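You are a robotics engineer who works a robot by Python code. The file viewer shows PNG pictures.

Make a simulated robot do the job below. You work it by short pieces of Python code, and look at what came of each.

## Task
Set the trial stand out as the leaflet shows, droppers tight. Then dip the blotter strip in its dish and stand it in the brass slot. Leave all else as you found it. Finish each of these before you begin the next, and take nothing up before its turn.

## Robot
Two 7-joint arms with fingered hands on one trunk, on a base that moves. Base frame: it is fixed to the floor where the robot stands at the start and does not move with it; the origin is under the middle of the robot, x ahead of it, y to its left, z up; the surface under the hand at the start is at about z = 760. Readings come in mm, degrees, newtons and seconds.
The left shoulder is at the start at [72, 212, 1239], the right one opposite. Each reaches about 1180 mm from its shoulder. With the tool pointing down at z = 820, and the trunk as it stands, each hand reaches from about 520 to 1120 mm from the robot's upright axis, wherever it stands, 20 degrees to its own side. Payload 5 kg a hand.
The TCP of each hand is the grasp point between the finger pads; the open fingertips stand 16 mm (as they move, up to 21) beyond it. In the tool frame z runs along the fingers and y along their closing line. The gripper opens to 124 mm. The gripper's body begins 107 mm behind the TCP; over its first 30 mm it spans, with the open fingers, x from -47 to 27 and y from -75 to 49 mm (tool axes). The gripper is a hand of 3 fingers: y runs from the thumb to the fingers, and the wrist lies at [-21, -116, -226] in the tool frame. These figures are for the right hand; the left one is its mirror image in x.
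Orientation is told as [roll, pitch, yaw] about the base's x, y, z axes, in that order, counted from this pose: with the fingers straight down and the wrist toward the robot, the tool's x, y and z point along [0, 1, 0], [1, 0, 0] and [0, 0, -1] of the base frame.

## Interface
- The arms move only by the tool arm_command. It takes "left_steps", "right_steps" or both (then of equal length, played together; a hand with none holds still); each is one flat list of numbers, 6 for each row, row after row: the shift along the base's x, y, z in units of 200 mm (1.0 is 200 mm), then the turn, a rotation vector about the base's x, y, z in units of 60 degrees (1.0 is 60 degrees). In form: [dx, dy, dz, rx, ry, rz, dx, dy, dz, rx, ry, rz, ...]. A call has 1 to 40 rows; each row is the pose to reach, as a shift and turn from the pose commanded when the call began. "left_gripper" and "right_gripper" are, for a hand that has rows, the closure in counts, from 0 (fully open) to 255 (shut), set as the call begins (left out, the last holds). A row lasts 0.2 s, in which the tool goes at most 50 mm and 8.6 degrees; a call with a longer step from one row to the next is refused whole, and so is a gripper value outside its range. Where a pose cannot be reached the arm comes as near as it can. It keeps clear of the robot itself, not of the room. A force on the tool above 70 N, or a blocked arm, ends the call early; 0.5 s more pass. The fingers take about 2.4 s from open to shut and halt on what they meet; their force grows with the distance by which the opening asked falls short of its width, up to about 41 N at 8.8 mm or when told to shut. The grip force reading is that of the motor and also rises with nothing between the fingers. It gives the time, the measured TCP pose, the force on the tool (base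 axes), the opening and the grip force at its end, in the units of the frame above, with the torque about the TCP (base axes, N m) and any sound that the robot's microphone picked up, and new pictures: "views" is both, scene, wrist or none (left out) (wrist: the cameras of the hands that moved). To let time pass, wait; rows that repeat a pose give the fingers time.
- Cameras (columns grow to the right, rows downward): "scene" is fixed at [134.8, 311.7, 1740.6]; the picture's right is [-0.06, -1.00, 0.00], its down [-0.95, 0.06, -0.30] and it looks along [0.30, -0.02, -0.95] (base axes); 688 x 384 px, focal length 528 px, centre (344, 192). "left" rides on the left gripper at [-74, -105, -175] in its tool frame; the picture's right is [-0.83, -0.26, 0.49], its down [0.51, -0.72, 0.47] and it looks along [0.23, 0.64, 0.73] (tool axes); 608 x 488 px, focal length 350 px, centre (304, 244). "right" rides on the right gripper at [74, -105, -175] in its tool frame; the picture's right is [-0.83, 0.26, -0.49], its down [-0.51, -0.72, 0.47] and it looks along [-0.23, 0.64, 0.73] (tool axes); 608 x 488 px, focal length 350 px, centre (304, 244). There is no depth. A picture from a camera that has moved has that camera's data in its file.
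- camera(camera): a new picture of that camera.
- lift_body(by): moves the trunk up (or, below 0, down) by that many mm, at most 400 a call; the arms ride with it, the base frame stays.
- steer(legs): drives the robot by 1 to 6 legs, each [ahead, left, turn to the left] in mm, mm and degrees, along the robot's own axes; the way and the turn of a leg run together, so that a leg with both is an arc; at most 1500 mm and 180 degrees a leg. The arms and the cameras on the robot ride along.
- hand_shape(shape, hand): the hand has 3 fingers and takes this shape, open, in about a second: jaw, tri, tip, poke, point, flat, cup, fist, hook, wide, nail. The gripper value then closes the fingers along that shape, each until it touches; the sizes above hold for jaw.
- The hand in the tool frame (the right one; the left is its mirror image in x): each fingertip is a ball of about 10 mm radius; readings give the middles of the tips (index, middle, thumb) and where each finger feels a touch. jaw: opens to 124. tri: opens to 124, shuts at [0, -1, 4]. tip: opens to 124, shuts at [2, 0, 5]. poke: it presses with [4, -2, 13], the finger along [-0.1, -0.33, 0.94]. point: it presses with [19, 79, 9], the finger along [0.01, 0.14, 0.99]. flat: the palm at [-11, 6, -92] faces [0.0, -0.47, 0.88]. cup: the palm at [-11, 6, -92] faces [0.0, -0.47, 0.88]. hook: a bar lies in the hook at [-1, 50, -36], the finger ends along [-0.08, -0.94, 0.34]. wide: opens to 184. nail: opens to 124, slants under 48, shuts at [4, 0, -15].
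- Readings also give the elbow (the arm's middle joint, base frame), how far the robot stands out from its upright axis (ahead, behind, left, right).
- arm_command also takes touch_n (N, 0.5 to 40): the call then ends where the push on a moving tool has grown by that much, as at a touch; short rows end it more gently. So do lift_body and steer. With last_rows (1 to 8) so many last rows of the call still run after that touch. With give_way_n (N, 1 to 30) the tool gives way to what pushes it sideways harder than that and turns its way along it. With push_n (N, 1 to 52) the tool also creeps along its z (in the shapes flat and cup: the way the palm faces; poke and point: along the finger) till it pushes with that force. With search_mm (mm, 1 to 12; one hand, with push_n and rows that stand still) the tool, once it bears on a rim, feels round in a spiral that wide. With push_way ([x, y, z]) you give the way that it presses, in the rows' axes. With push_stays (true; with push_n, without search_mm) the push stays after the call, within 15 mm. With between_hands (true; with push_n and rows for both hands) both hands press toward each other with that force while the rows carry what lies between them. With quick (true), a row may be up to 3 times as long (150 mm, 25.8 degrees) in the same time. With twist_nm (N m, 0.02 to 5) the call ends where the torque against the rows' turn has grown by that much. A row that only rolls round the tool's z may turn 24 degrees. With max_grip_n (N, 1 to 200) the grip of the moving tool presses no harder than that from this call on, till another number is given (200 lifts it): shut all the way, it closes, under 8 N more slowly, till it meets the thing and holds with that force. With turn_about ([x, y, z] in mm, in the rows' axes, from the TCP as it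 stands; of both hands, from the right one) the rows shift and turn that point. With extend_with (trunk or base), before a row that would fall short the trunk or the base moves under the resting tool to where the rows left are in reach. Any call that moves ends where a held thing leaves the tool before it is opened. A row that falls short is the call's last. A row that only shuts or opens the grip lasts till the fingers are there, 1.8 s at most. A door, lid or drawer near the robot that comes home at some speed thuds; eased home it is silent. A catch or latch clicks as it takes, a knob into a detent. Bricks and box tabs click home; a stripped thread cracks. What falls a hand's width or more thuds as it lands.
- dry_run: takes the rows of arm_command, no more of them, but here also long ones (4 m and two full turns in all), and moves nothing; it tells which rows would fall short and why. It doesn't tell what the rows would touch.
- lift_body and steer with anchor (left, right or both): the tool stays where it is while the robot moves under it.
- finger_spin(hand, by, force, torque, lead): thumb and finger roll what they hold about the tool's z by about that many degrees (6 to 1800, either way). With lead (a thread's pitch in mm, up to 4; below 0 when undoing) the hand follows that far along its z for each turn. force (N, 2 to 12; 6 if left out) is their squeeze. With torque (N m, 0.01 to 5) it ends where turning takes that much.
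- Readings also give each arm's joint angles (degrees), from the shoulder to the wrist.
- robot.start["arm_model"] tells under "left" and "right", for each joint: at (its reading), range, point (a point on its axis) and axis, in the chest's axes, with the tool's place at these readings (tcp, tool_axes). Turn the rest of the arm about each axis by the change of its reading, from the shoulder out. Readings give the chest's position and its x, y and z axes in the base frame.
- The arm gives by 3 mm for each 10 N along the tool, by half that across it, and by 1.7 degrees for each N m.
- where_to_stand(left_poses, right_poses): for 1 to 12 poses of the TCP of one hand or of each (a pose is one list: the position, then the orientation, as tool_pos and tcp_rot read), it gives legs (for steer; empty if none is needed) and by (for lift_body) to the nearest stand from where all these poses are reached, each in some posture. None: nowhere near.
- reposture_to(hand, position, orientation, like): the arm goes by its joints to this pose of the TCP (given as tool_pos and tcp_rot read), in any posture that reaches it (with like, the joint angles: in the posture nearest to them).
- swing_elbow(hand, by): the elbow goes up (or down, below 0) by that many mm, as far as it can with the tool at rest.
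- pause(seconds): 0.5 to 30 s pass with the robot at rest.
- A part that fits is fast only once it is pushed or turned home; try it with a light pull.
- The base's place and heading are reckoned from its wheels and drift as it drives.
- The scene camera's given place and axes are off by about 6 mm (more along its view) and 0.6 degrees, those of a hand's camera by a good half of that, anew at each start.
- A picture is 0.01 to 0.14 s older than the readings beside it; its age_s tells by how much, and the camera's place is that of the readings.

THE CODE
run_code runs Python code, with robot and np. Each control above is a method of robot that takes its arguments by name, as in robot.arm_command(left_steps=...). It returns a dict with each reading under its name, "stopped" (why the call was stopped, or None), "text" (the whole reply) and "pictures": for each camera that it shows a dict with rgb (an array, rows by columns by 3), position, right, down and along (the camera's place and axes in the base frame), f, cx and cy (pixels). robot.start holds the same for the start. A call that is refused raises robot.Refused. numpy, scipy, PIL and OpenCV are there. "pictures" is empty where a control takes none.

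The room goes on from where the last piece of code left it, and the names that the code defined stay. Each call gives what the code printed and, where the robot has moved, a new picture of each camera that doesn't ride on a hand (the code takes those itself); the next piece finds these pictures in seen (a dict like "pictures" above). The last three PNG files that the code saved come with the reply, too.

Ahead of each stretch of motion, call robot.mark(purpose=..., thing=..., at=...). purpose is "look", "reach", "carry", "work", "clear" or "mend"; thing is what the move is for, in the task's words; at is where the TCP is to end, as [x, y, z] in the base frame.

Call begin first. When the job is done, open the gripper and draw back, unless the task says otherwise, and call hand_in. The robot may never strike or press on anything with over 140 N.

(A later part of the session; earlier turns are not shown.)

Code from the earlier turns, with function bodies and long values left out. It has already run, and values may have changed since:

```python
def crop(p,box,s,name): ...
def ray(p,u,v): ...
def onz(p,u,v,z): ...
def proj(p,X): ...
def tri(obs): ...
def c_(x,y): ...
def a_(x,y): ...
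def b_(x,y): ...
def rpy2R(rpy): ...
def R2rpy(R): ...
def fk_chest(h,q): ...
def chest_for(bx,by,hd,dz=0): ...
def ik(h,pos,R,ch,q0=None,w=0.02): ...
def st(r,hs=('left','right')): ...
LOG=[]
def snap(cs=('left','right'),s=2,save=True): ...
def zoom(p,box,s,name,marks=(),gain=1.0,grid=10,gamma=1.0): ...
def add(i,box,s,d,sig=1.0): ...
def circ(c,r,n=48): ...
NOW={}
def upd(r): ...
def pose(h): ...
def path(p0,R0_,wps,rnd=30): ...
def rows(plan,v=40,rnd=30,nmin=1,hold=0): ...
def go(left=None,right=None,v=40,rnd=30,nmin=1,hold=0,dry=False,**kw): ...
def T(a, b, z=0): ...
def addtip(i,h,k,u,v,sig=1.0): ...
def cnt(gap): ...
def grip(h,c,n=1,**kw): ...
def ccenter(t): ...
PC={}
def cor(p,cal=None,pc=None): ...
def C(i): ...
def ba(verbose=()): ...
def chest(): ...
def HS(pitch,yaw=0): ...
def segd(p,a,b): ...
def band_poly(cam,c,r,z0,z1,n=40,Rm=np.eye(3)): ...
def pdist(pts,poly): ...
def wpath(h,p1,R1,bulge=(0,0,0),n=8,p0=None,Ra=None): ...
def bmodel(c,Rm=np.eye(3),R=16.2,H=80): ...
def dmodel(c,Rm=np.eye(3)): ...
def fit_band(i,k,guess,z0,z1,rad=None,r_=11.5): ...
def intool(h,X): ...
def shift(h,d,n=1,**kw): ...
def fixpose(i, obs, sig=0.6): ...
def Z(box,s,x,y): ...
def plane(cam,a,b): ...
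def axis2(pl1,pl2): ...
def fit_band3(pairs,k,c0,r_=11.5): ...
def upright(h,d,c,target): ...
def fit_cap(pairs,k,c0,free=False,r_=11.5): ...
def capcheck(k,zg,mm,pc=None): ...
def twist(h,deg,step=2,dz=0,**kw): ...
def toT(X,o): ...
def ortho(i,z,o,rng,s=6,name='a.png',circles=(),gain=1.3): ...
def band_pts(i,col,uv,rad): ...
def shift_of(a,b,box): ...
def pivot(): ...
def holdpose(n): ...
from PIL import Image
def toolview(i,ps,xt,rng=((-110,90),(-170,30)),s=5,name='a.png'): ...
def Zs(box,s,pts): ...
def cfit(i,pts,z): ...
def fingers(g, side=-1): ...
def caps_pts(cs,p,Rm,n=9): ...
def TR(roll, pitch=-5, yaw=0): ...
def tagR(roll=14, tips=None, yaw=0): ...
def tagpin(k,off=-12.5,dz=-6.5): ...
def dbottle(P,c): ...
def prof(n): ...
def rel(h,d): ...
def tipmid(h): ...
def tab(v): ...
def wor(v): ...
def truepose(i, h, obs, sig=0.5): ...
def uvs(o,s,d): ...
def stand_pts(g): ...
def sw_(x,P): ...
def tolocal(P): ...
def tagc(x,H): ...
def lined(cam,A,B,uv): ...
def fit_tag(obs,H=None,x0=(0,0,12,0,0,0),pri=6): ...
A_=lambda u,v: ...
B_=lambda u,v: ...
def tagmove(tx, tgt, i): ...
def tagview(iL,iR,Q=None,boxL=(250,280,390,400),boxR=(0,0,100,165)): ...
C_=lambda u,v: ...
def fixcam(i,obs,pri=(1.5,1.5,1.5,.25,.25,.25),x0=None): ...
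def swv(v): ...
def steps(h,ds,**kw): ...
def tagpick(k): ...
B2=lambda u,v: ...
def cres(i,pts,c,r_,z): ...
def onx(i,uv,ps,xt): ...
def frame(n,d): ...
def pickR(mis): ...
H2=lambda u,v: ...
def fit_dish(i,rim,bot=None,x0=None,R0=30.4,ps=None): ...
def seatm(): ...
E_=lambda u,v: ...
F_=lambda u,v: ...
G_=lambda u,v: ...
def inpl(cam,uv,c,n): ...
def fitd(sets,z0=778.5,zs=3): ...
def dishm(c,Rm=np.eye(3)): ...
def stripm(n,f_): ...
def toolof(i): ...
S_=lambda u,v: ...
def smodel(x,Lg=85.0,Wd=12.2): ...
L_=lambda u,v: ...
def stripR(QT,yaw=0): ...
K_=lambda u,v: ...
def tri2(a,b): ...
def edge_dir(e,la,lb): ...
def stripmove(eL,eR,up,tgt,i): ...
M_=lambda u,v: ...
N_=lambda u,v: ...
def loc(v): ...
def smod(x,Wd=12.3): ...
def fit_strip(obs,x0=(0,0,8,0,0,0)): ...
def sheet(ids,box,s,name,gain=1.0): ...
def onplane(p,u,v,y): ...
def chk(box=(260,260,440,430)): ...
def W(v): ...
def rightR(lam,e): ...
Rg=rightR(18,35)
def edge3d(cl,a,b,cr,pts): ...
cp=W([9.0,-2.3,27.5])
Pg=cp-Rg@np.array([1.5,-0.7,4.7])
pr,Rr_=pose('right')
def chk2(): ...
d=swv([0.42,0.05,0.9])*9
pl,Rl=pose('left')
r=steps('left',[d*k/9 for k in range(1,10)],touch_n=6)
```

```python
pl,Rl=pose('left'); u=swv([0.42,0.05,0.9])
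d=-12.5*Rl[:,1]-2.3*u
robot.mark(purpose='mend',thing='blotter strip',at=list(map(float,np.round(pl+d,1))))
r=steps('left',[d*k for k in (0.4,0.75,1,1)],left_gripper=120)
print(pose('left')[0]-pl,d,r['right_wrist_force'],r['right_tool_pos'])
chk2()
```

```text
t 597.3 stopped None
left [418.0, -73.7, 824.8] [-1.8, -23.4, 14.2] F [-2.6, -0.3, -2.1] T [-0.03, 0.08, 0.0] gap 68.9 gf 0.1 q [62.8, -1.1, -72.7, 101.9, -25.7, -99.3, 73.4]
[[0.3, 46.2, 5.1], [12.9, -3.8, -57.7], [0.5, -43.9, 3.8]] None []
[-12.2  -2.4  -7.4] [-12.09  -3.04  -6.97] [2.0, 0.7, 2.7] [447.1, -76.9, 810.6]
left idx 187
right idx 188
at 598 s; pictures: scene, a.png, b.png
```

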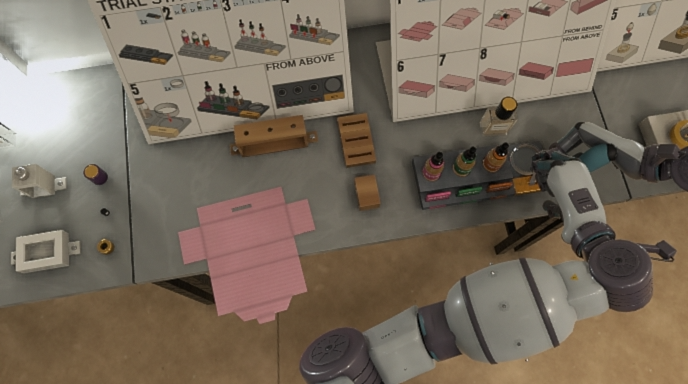

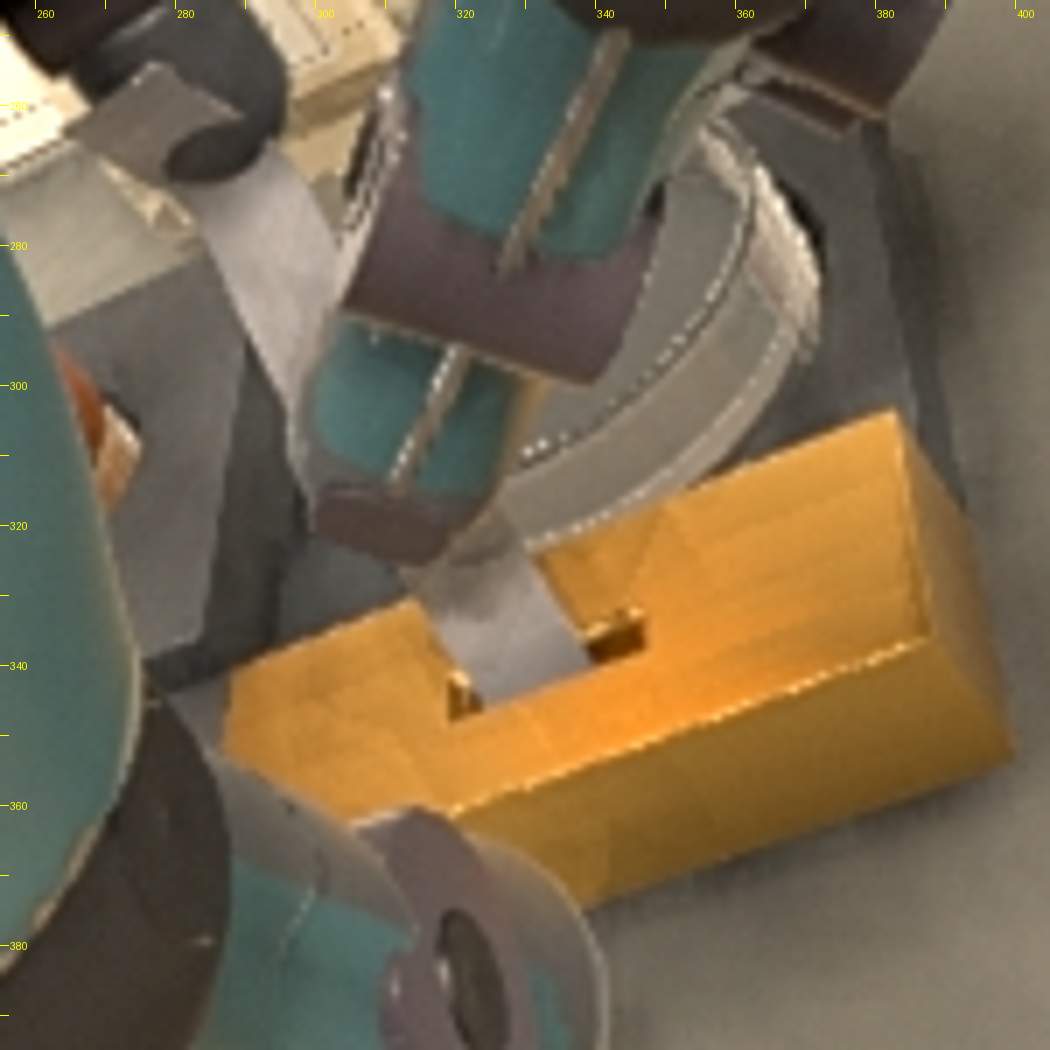

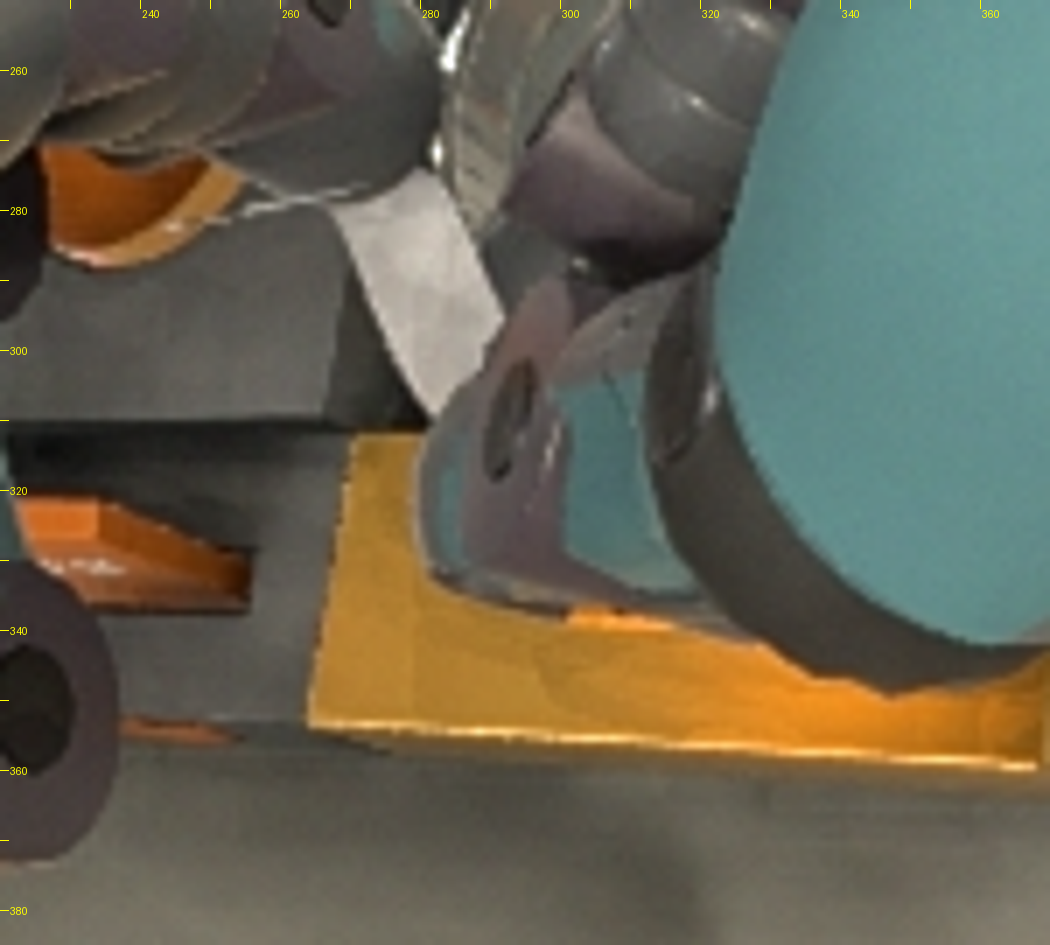

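```python
pl,Rl=pose('left'); u=swv([0.45,0.0,0.89])
d=13*u+swv([0,-4,0])
robot.mark(purpose='mend',thing='blotter strip',at=list(map(float,np.round(pl+d,1))))
N=10
r=upd(robot.arm_command(left_steps=sum([rel('left',d*k/N) for k in range(1,N+1)],[]),right_steps=[0.0]*(6*N),touch_n=9,max_grip_n=12)); st(r,('left','right'))
print(pose('left')[0]-pl,d,r['left_fingertips'],r['right_fingertips'])
chk2()
```

```text
t 600.6 stopped stopped in row 10 (left hand): the force on the tool changed by as much as was asked; the commanded pose now lies on the row's line, as far along as the tool got
left [422.6, -74.8, 834.4] [-1.8, -23.4, 14.3] F [0.3, 0.1, 0.1] T [0.02, -0.01, 0.0] gap 68.0 gf 0.1 q [63.3, -1.7, -72.0, 101.6, -25.6, -99.5, 72.7]
right [447.4, -76.9, 813.1] [55.6, 17.7, 6.1] F [-0.6, -1.1, -1.2] T [-0.02, 0.03, 0.01] gap 0.2 gf 11.4 q [75.7, 71.3, -75.2, 102.9, 115.4, -25.8, 28.5]
[ 4.6 -1.1  9.6] [ 6.24 -3.36 11.57] [[-0.1, 43.7, 5.5], [12.9, -3.8, -57.7], [0.5, -43.9, 3.8]] [[4.1, 6.2, 6.0], [-13.3, -3.3, -70.6], [1.3, -10.1, 4.5]]
left idx 189
right idx 190
at 601 s; pictures: scene, a.png, b.png
```

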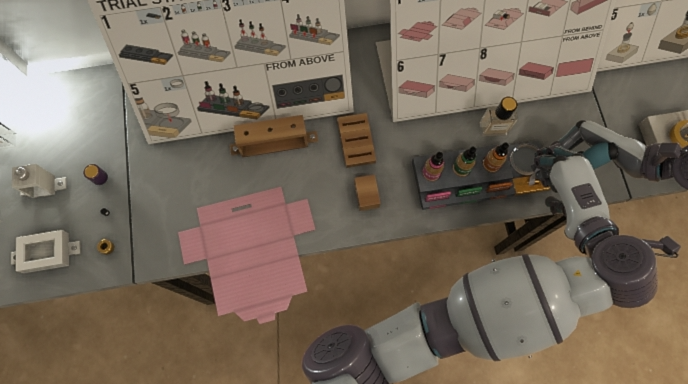

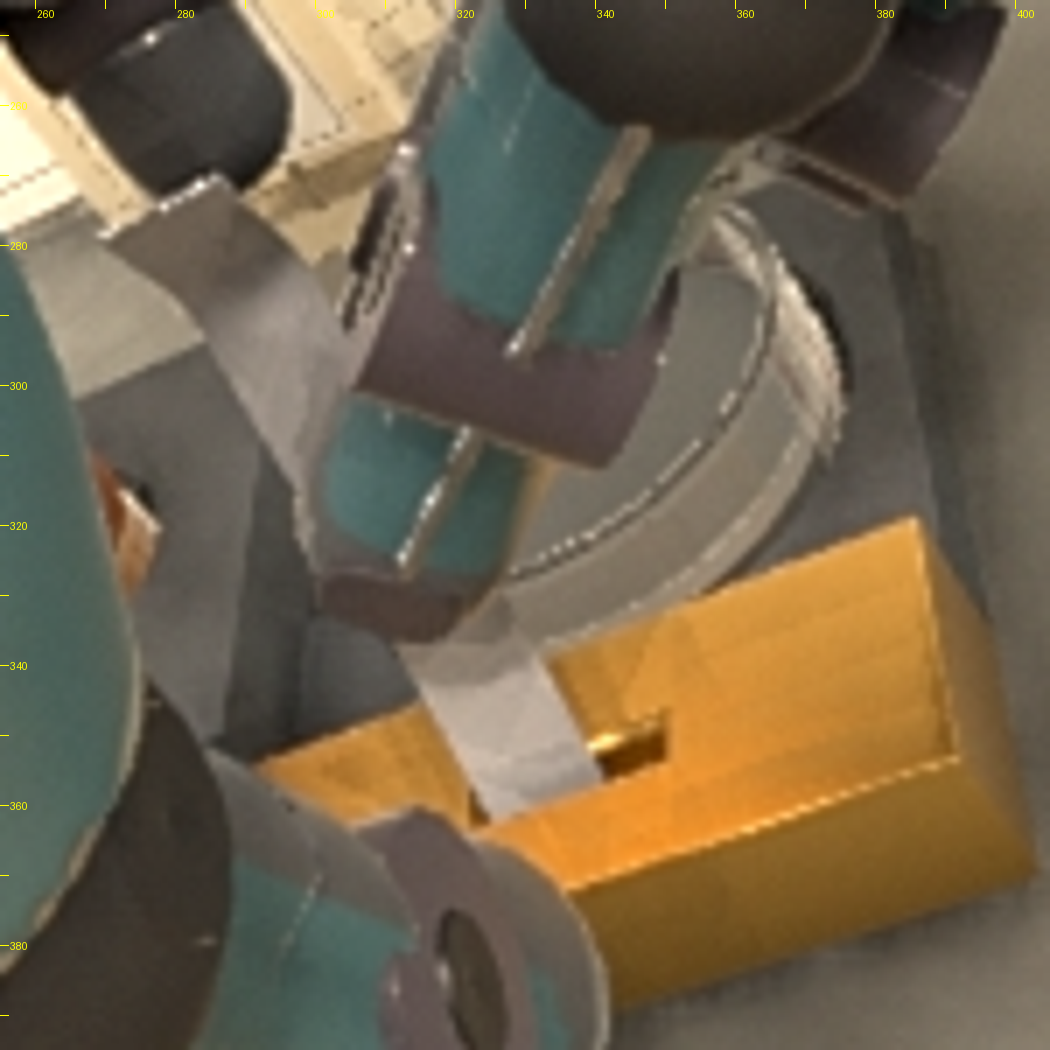

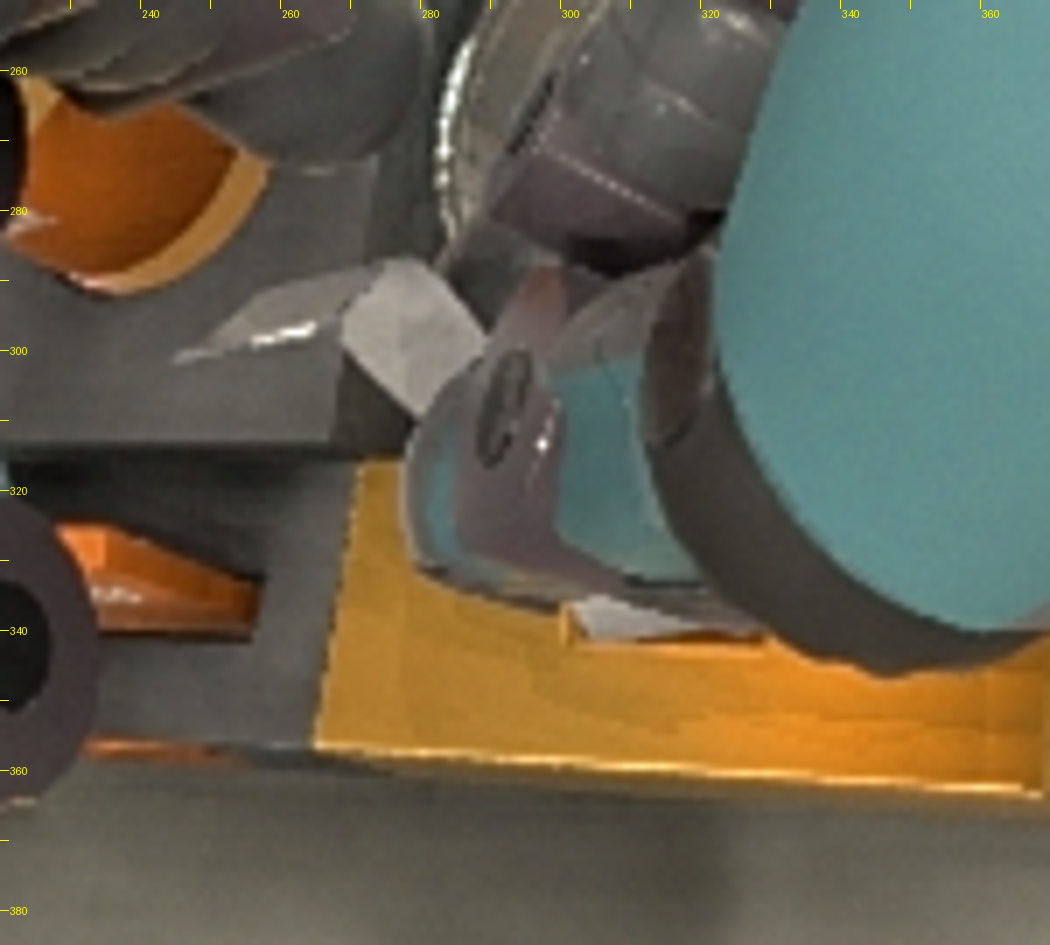

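```python
zoom(LOG[189],(260,260,365,375),9.5,'a.png',gain=1.2)
zoom(LOG[190],(235,275,340,360),10.5,'b.png',gain=1.8)
fixcam(189,{'bFR':(392,353.2),'bBR':(385.6,318.9),'qFR':(350.1,352.8),'qBR':(350,346.2)},x0=PC[179])
fixcam(190,{'bFL':(264.8,356.6),'bBL':(271.6,315.6)},x0=PC[180])
for k,(a,b) in {'topL':((269,279),(244.5,301.5)),'topR':((286.3,269.8),(265.5,296.5))}.items():
    X,e=tri([(C(189),*a),(C(190),*b)]); print(k,np.round(loc(X),1),e)
pr,Rr_=pose('right'); print([np.round(loc(pr+Rr_@t),1) for t in NOW['right_fingertips']])
pl,Rl=pose('left'); print([np.round(loc(pl+Rl@t),1) for t in NOW['left_fingertips']])
```

```text
189 [ 0.42  0.52 -1.45  0.07 -0.37 -0.04] [-0.4 -0.1 -0.2  0.   0.4  0.6  0.1 -0.4]
190 [-1.27 -0.17  0.08 -0.05 -0.04  0.04] [-0.1 -0.1  0.   0.1]
topL [ 2.6  4.5 74.4] [0.3, 0.3]
topR [ 5.3 -7.3 73.4] [0.1, 0.1]
[array([19.4,  0.5, 31.6]), array([ 19.2, -72.5,  62. ]), array([ 3.4, -2.3, 35.2])]
[array([31. ,  3.8, 67.1]), array([-39. ,   8.8, 105.8]), array([-49.4,  -7.2,  33.9])]
at 601 s; pictures: a.png, b.png
```

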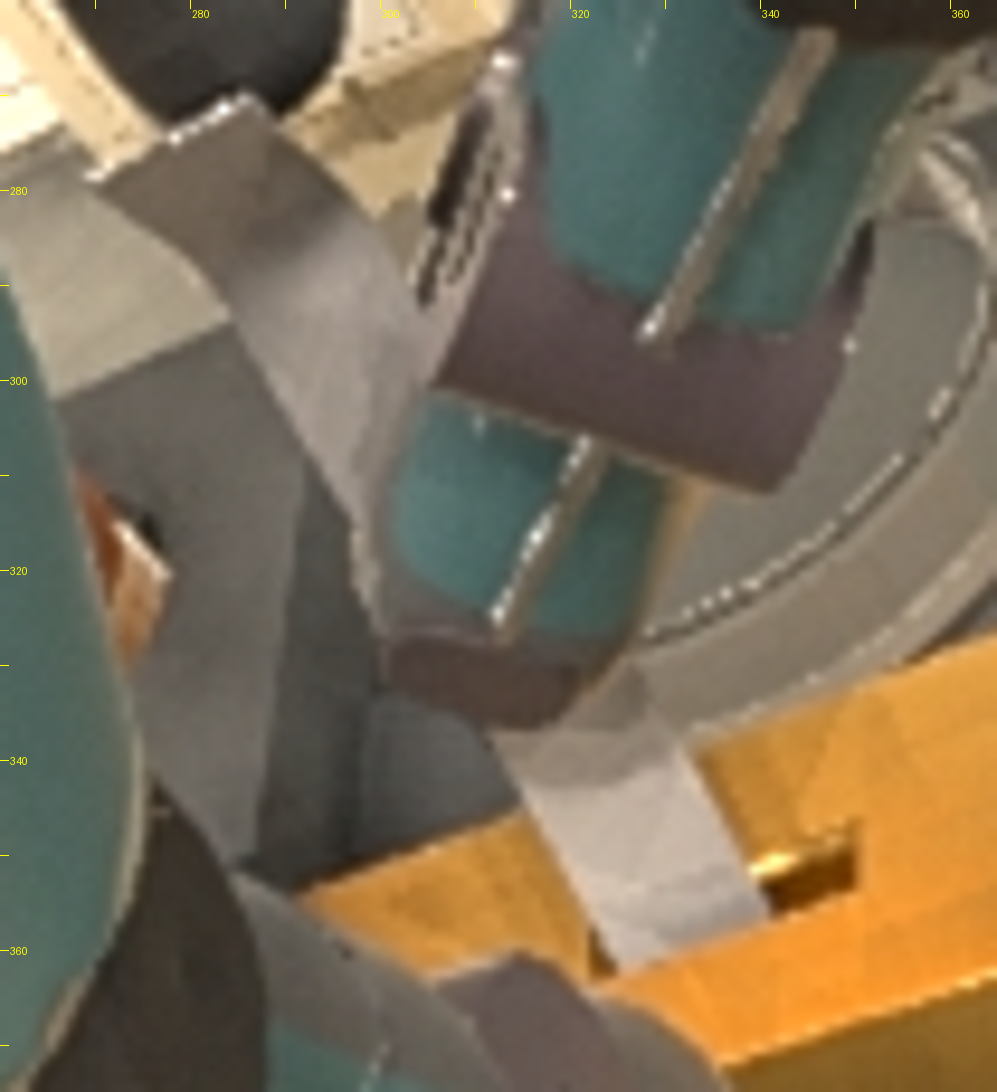

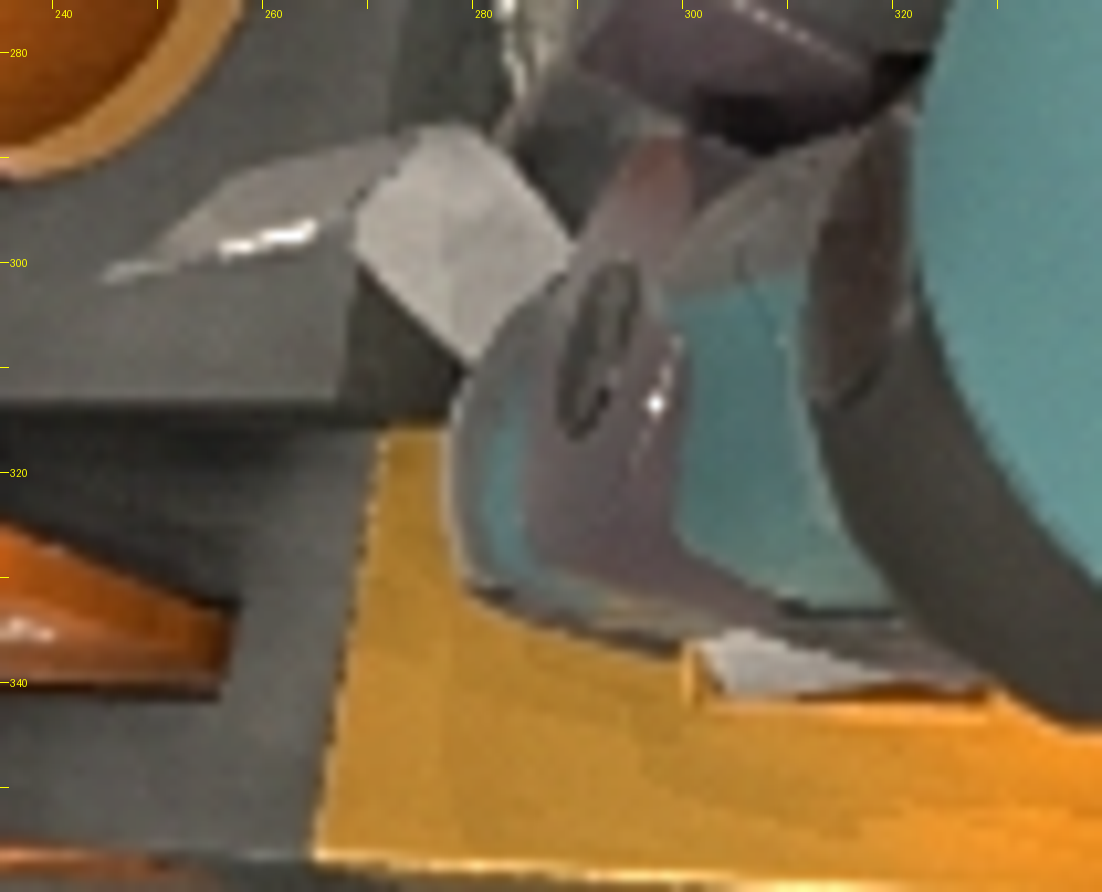

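```python
for k,(a,b) in {'crL':((283,291),(268.7,297)),'crR':((298,282),(281,287.5))}.items():
    X,e=tri([(C(189),*a),(C(190),*b)]); print(k,np.round(loc(X),1),e)
pr,Rr_=pose('right'); d=swv([-2.3,-1.8,-7.3])
robot.mark(purpose='carry',thing='blotter strip',at=list(map(float,np.round(pr+d,1))))
r=steps('right',[d*k/4 for k in range(1,5)])
print(pose('right')[0]-pr,d)
PC[179]=PC[189]; PC[180]=PC[190]
chk2()
```

```text
crL [11.   5.3 56.3] [1.7, 1.7]
crR [16.8 -3.  55. ] [0.2, 0.2]
t 602.4 stopped None
right [446.5, -79.8, 807.6] [55.6, 17.7, 6.1] F [0.9, -0.4, 0.0] T [-0.01, 0.0, -0.01] gap 0.2 gf 12.3 q [74.8, 71.3, -74.9, 102.5, 116.2, -25.5, 27.2]
[[4.1, 6.2, 6.0], [-13.3, -3.3, -70.6], [1.3, -10.1, 4.5]] None []
[-0.9 -2.9 -5.5] [-2.1  -2.03 -7.3 ]
left idx 191
right idx 192
at 603 s; pictures: scene, a.png, b.png
```

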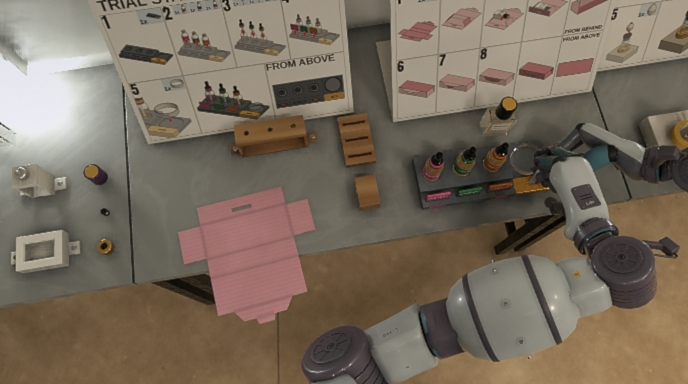

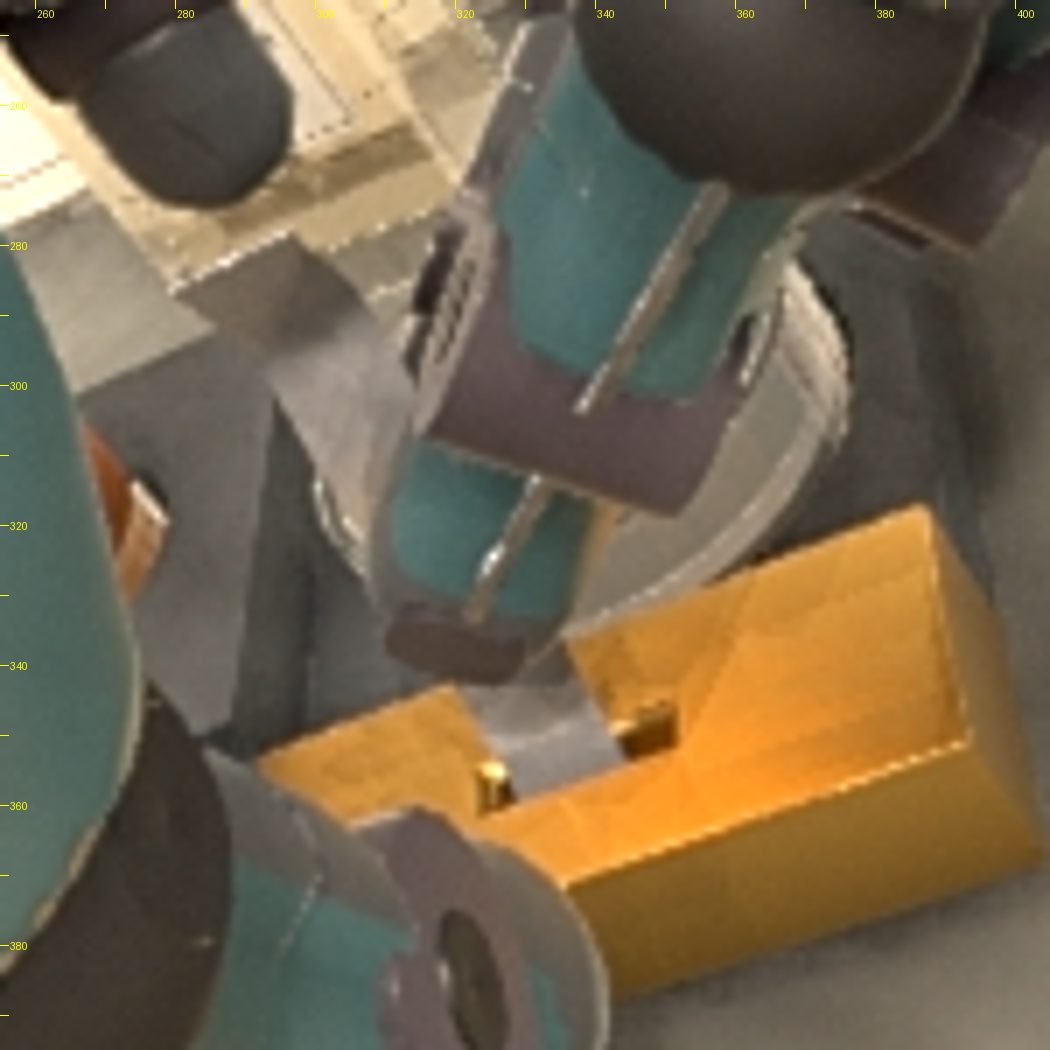

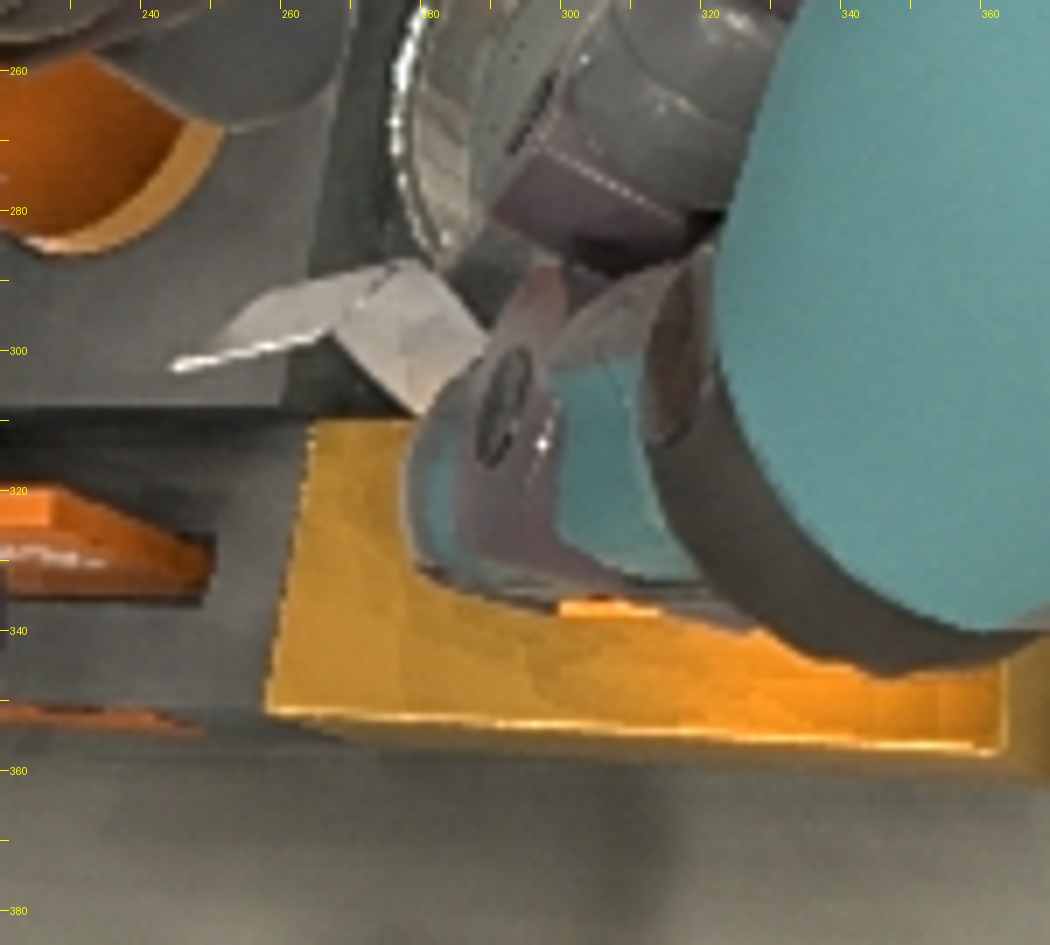

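```python
pr,Rr_=pose('right'); d=swv([-1.0,0,-1.3])
robot.mark(purpose='clear',thing='blotter strip',at=list(map(float,np.round(pr+d,1))))
r=steps('right',[d]*3,right_gripper=cnt(11))
print(pose('right')[0]-pr,d)
chk2()
```

```text
t 604.0 stopped None
right [444.8, -79.9, 805.2] [55.6, 17.7, 6.1] F [0.8, -0.1, -0.9] T [0.01, 0.0, 0.01] gap 12.6 gf 0.1 q [74.6, 71.3, -74.9, 102.6, 116.2, -25.4, 27.1]
[[1.9, 16.0, 5.1], [-13.5, -4.0, -57.1], [0.6, -17.3, 4.2]] None []
[-1.7 -0.1 -2.4] [-0.99 -0.11 -1.3 ]
left idx 193
right idx 194
at 604 s; pictures: scene, a.png, b.png
```

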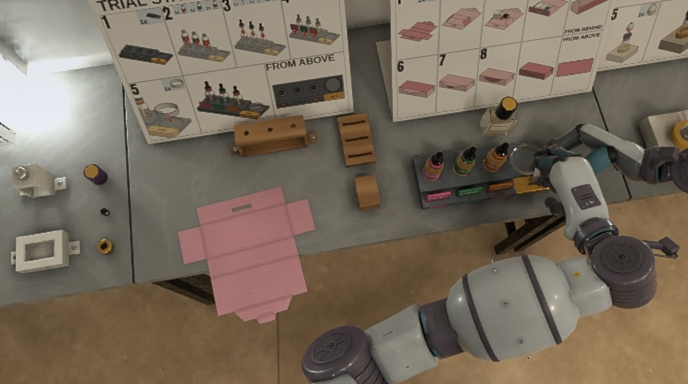

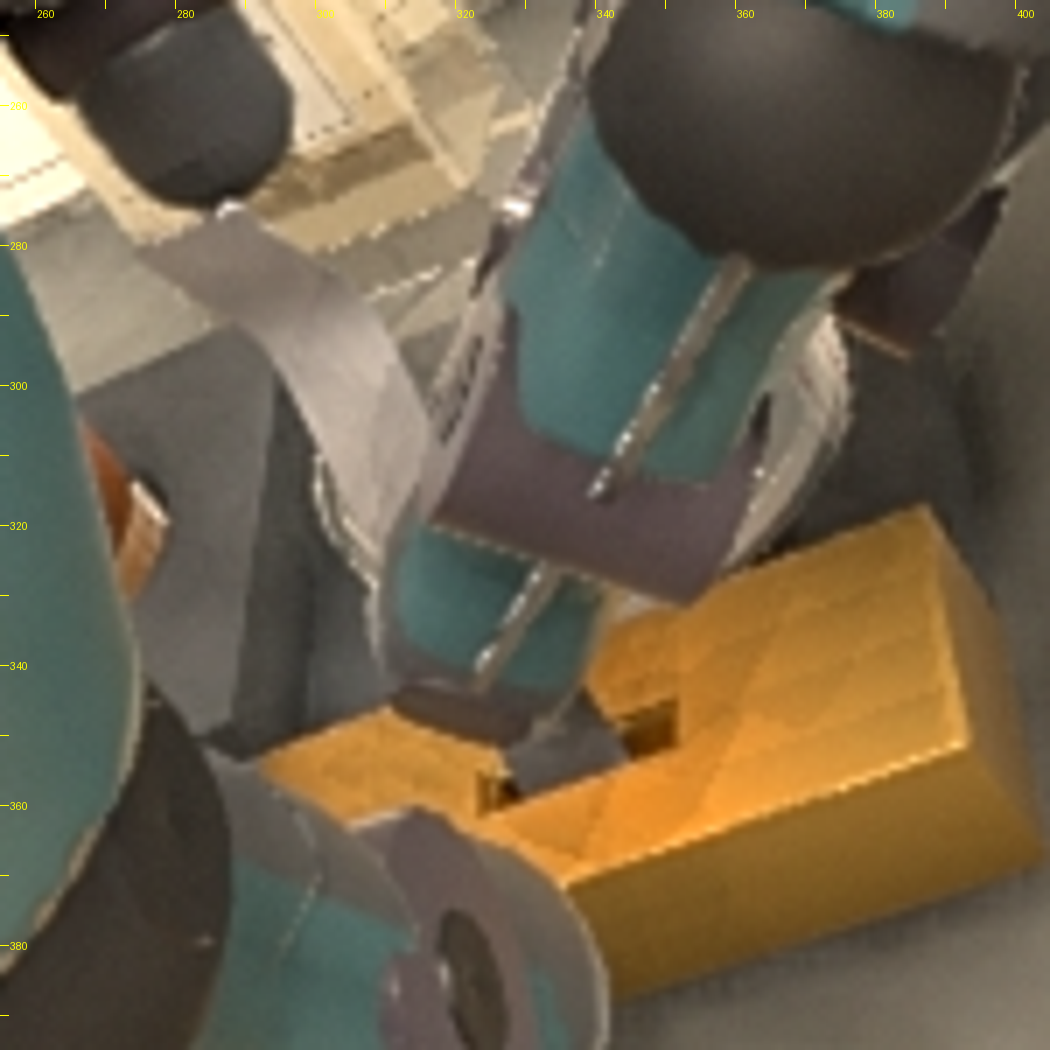

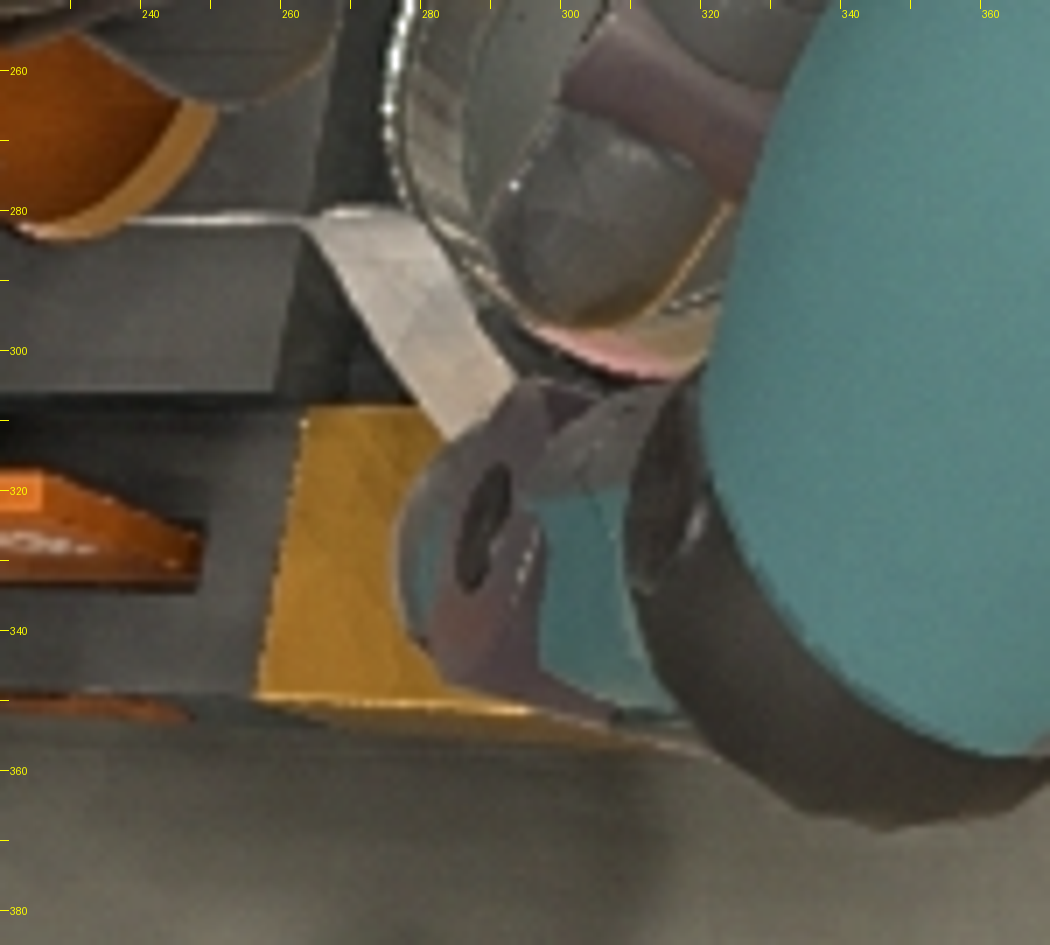

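```python
fixcam(193,{'bFR':(393.5,351),'bBR':(387,317),'qFR':(351.7,351),'qBR':(351.4,344.5)},x0=PC[189])
fixcam(194,{'bFL':(256.8,349.6),'bBL':(263.8,308)},x0=PC[190])
edge3d(C(193),(308,290),(318,310),C(194),[(280,281),(287,293),(293.5,304)])
edge3d(C(193),(294,299),(308,325),C(194),[(264.5,283.5),(275,299),(284,312.5)])
print(np.round(loc(tri([(C(193),273.5,280),(C(194),236,281.5)])[0]),1))
pr,Rr_=pose('right'); print([np.round(loc(pr+Rr_@t),1) for t in NOW['right_fingertips']])
pl,Rl=pose('left'); print([np.round(loc(pl+Rl@t),1) for t in NOW['left_fingertips']])
```

```text
193 [ 1.31  0.11 -1.6   0.04 -0.39 -0.07] [-0.4  0.  -0.1 -0.   0.3  0.4  0.2 -0.7]
194 [-0.27 -0.3  -0.27 -0.06 -0.02 -0.  ] [-0.2 -0.3  0.2  0.2]
(280, 281) [18.1 -2.8 45.3] [307.4 288.8]
(287, 293) [14.  -2.7 35.7] [314.3 302.6]
(293.5, 304) [10.1 -2.4 26.2] [321.1 316.1]
(264.5, 283.5) [18.   9.8 42.9] [293.6 298.2]
(275, 299) [12.6  9.8 29.3] [303.6 316.8]
(284, 312.5) [ 7.4  9.6 16.9] [312.8 333.9]
[10.1  9.2 67.6]
[array([25.5, -4.1, 19.5]), array([ 13.3, -64.2,  46.9]), array([-6.4, -5.6, 29.1])]
[array([29.3,  4.1, 66.8]), array([-40. ,   8.8, 105.1]), array([-50.2,  -7. ,  33.1])]
at 604 s; pictures: none, as the robot has not moved
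```

```python
pr,Rr_=pose('right'); pl,Rl=pose('left')
tr=pr-50*Rr_[:,2]; tl=pl+swv([2,0,48])
robot.mark(purpose='clear',thing='blotter strip',at=list(map(float,np.round(tr,1))))
r=go(left=[(tl,Rl)],right=[(tr,Rr_)],v=18)
o=snap(); n=len(LOG); PC[n-2]=PC[193]; PC[n-1]=PC[194]
```

```text
t 605.9 stopped None
left [424.5, -73.9, 880.4] [-1.7, -23.5, 14.3] F [0.3, -0.2, 0.2] T [-0.03, 0.03, -0.01] gap 66.6 gf 0.1 q [69.6, -1.4, -73.5, 104.6, -19.9, -104.9, 73.7]
right [458.0, -121.4, 832.1] [55.4, 17.6, 6.2] F [0.1, -0.4, 0.0] T [0.01, 0.01, -0.03] gap 12.6 gf 0.0 q [74.0, 73.9, -71.1, 100.5, 122.2, -30.3, 21.7]
left idx 195
right idx 196
at 607 s; pictures: scene, left.png, right.png
```

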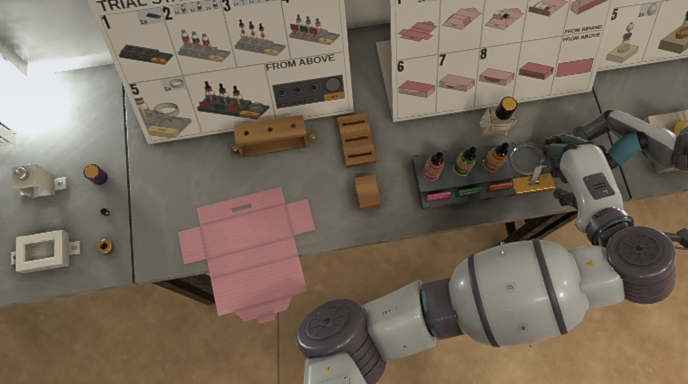

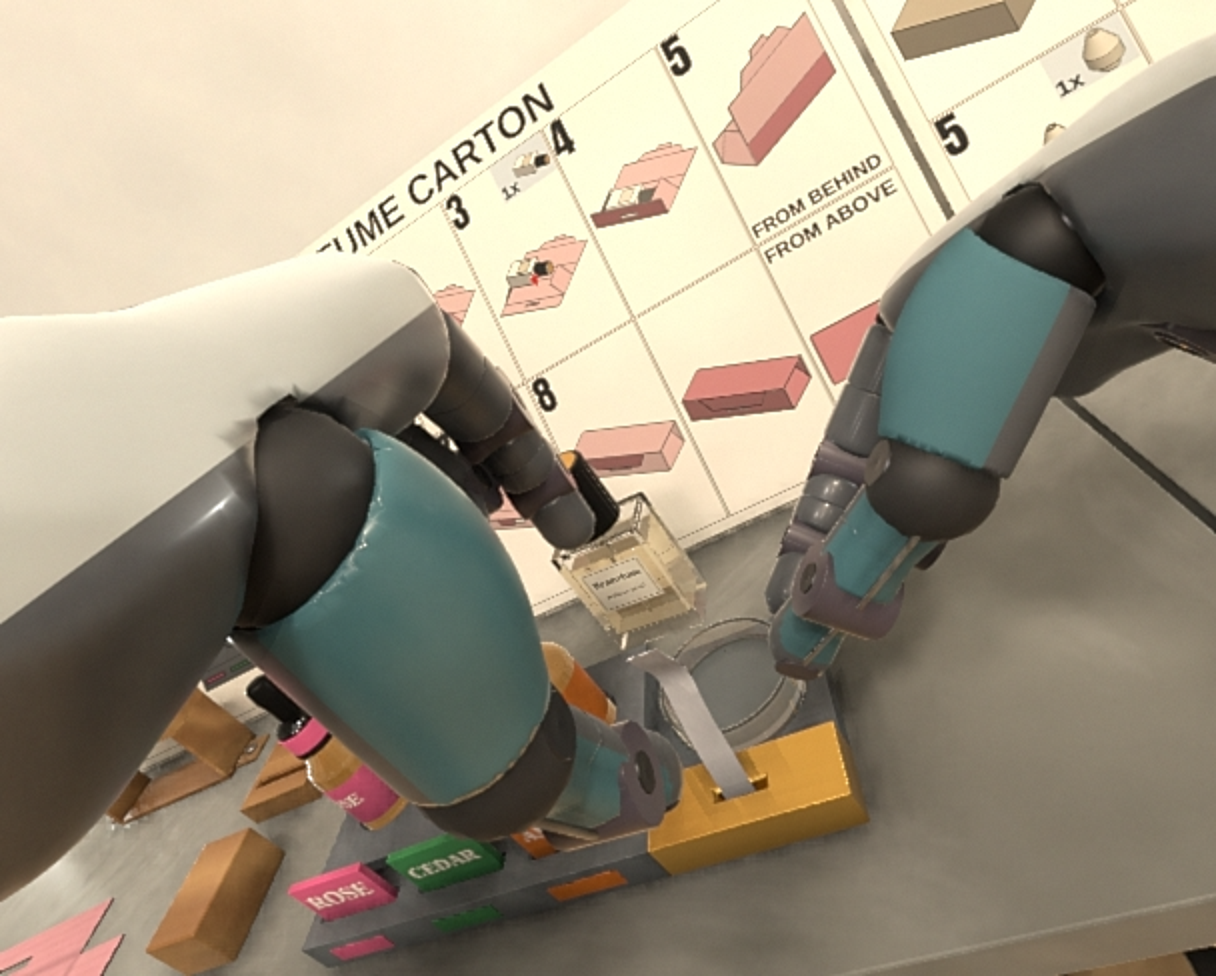

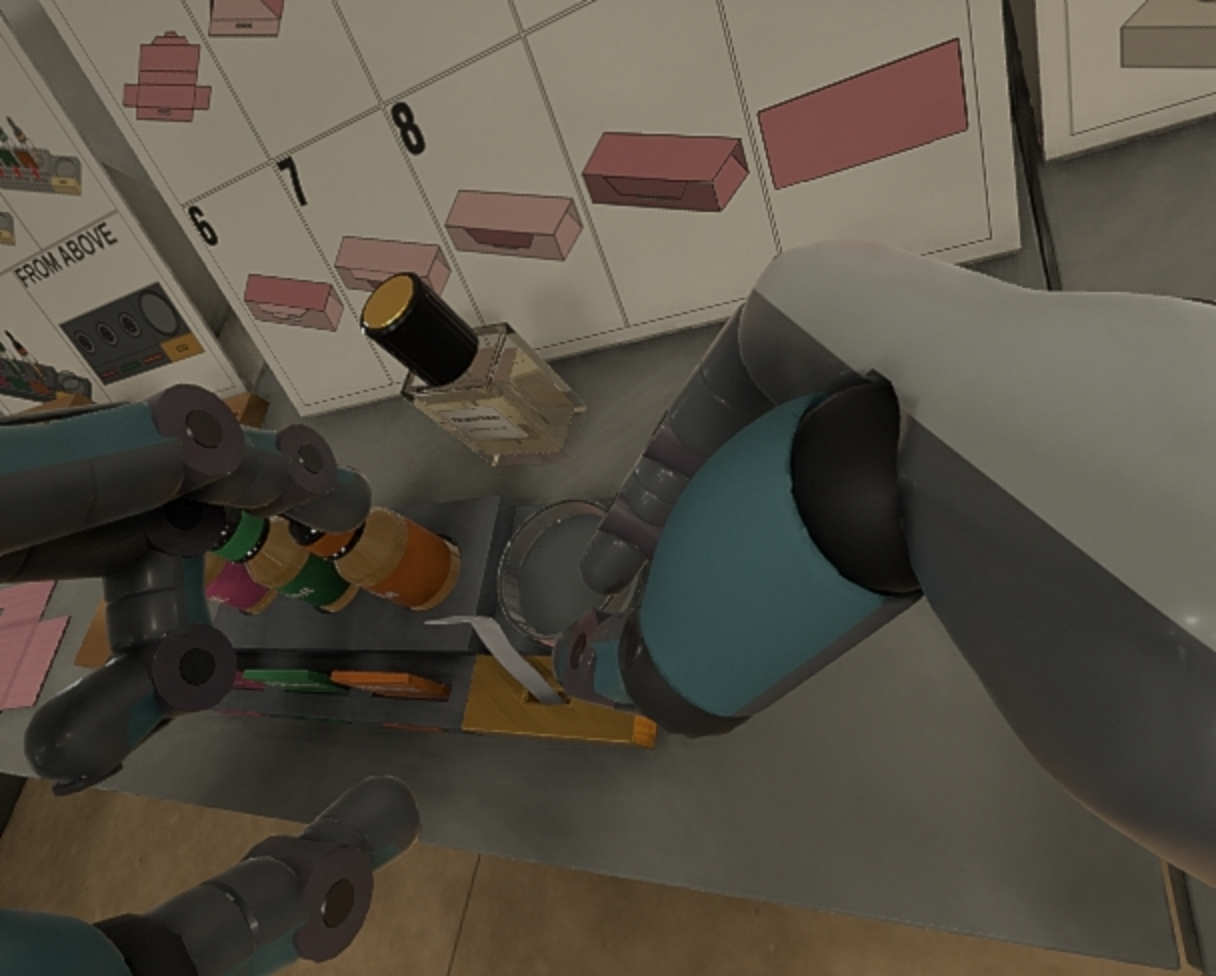

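```python
pr,Rr_=pose('right'); pl,Rl=pose('left')
tl=np.array([385,-20,945.]); tr=np.array([462,-195,895.])
pl_=[(pl+np.array([-8,8,35.]),Rl),(tl,rpy2R([0,-30,12]))]
go(left=pl_,right=[(tr,Rr_)],v=35,dry=True)
```

```text
every row is in reach
left fingertips at the last pose, as now bent (base frame): [[424.0, -12.0, 963.0], [351.0, -15.0, 993.0], [350.0, -28.0, 920.0]]
right fingertips at the last pose, as now bent (base frame): [[476.0, -187.0, 888.0], [471.0, -247.0, 916.0], [446.0, -193.0, 898.0]]
at 609 s; pictures: scene
```

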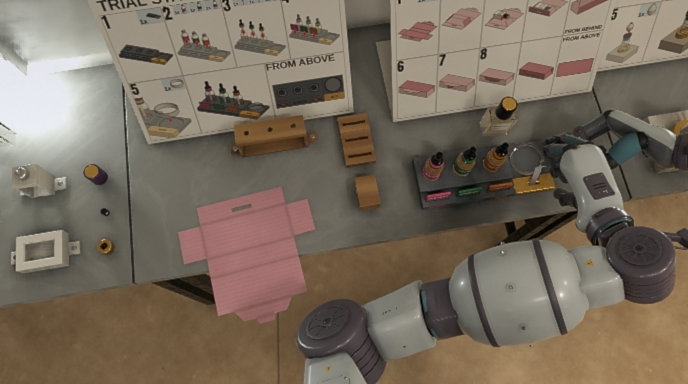

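```python
robot.mark(purpose='clear',thing='blotter strip',at=[385,-20,945])
r=go(left=pl_,right=[(tr,Rr_)],v=28,left_gripper=0,right_gripper=0,max_grip_n=200)
o=snap(('left','right','scene'),save=False); n=len(LOG)
for c in('left','right'):
    im=Image.fromarray(o[c]['rgb']); im.resize((im.width*2,im.height*2),Image.BICUBIC).save(c+'.png')
a=Image.fromarray(robot.start['pictures']['scene']['rgb']); b=Image.fromarray(o['scene']['rgb'])
im=Image.new('RGB',(688*2,384*2*2)); im.paste(a.resize((1376,768),Image.BICUBIC),(0,0)); im.paste(b.resize((1376,768),Image.BICUBIC),(0,768)); im.save('a.png')
```

```text
t 611.2 stopped None
left [384.2, -20.2, 946.4] [0.3, -30.3, 11.7] F [0.6, 0.5, 0.2] T [0.03, 0.0, 0.01] gap 118.0 gf 0.0 q [72.3, 4.0, -75.6, 118.0, -23.3, -111.7, 69.2]
right [460.5, -195.4, 894.1] [55.4, 17.6, 6.2] F [0.7, 0.6, -0.4] T [0.0, -0.02, -0.02] gap 110.5 gf 0.1 q [74.1, 79.9, -65.8, 98.7, 129.7, -38.6, 16.3]
left idx 197
right idx 198
scene idx 199
at 612 s; pictures: scene, left.png, right.png, a.png
```

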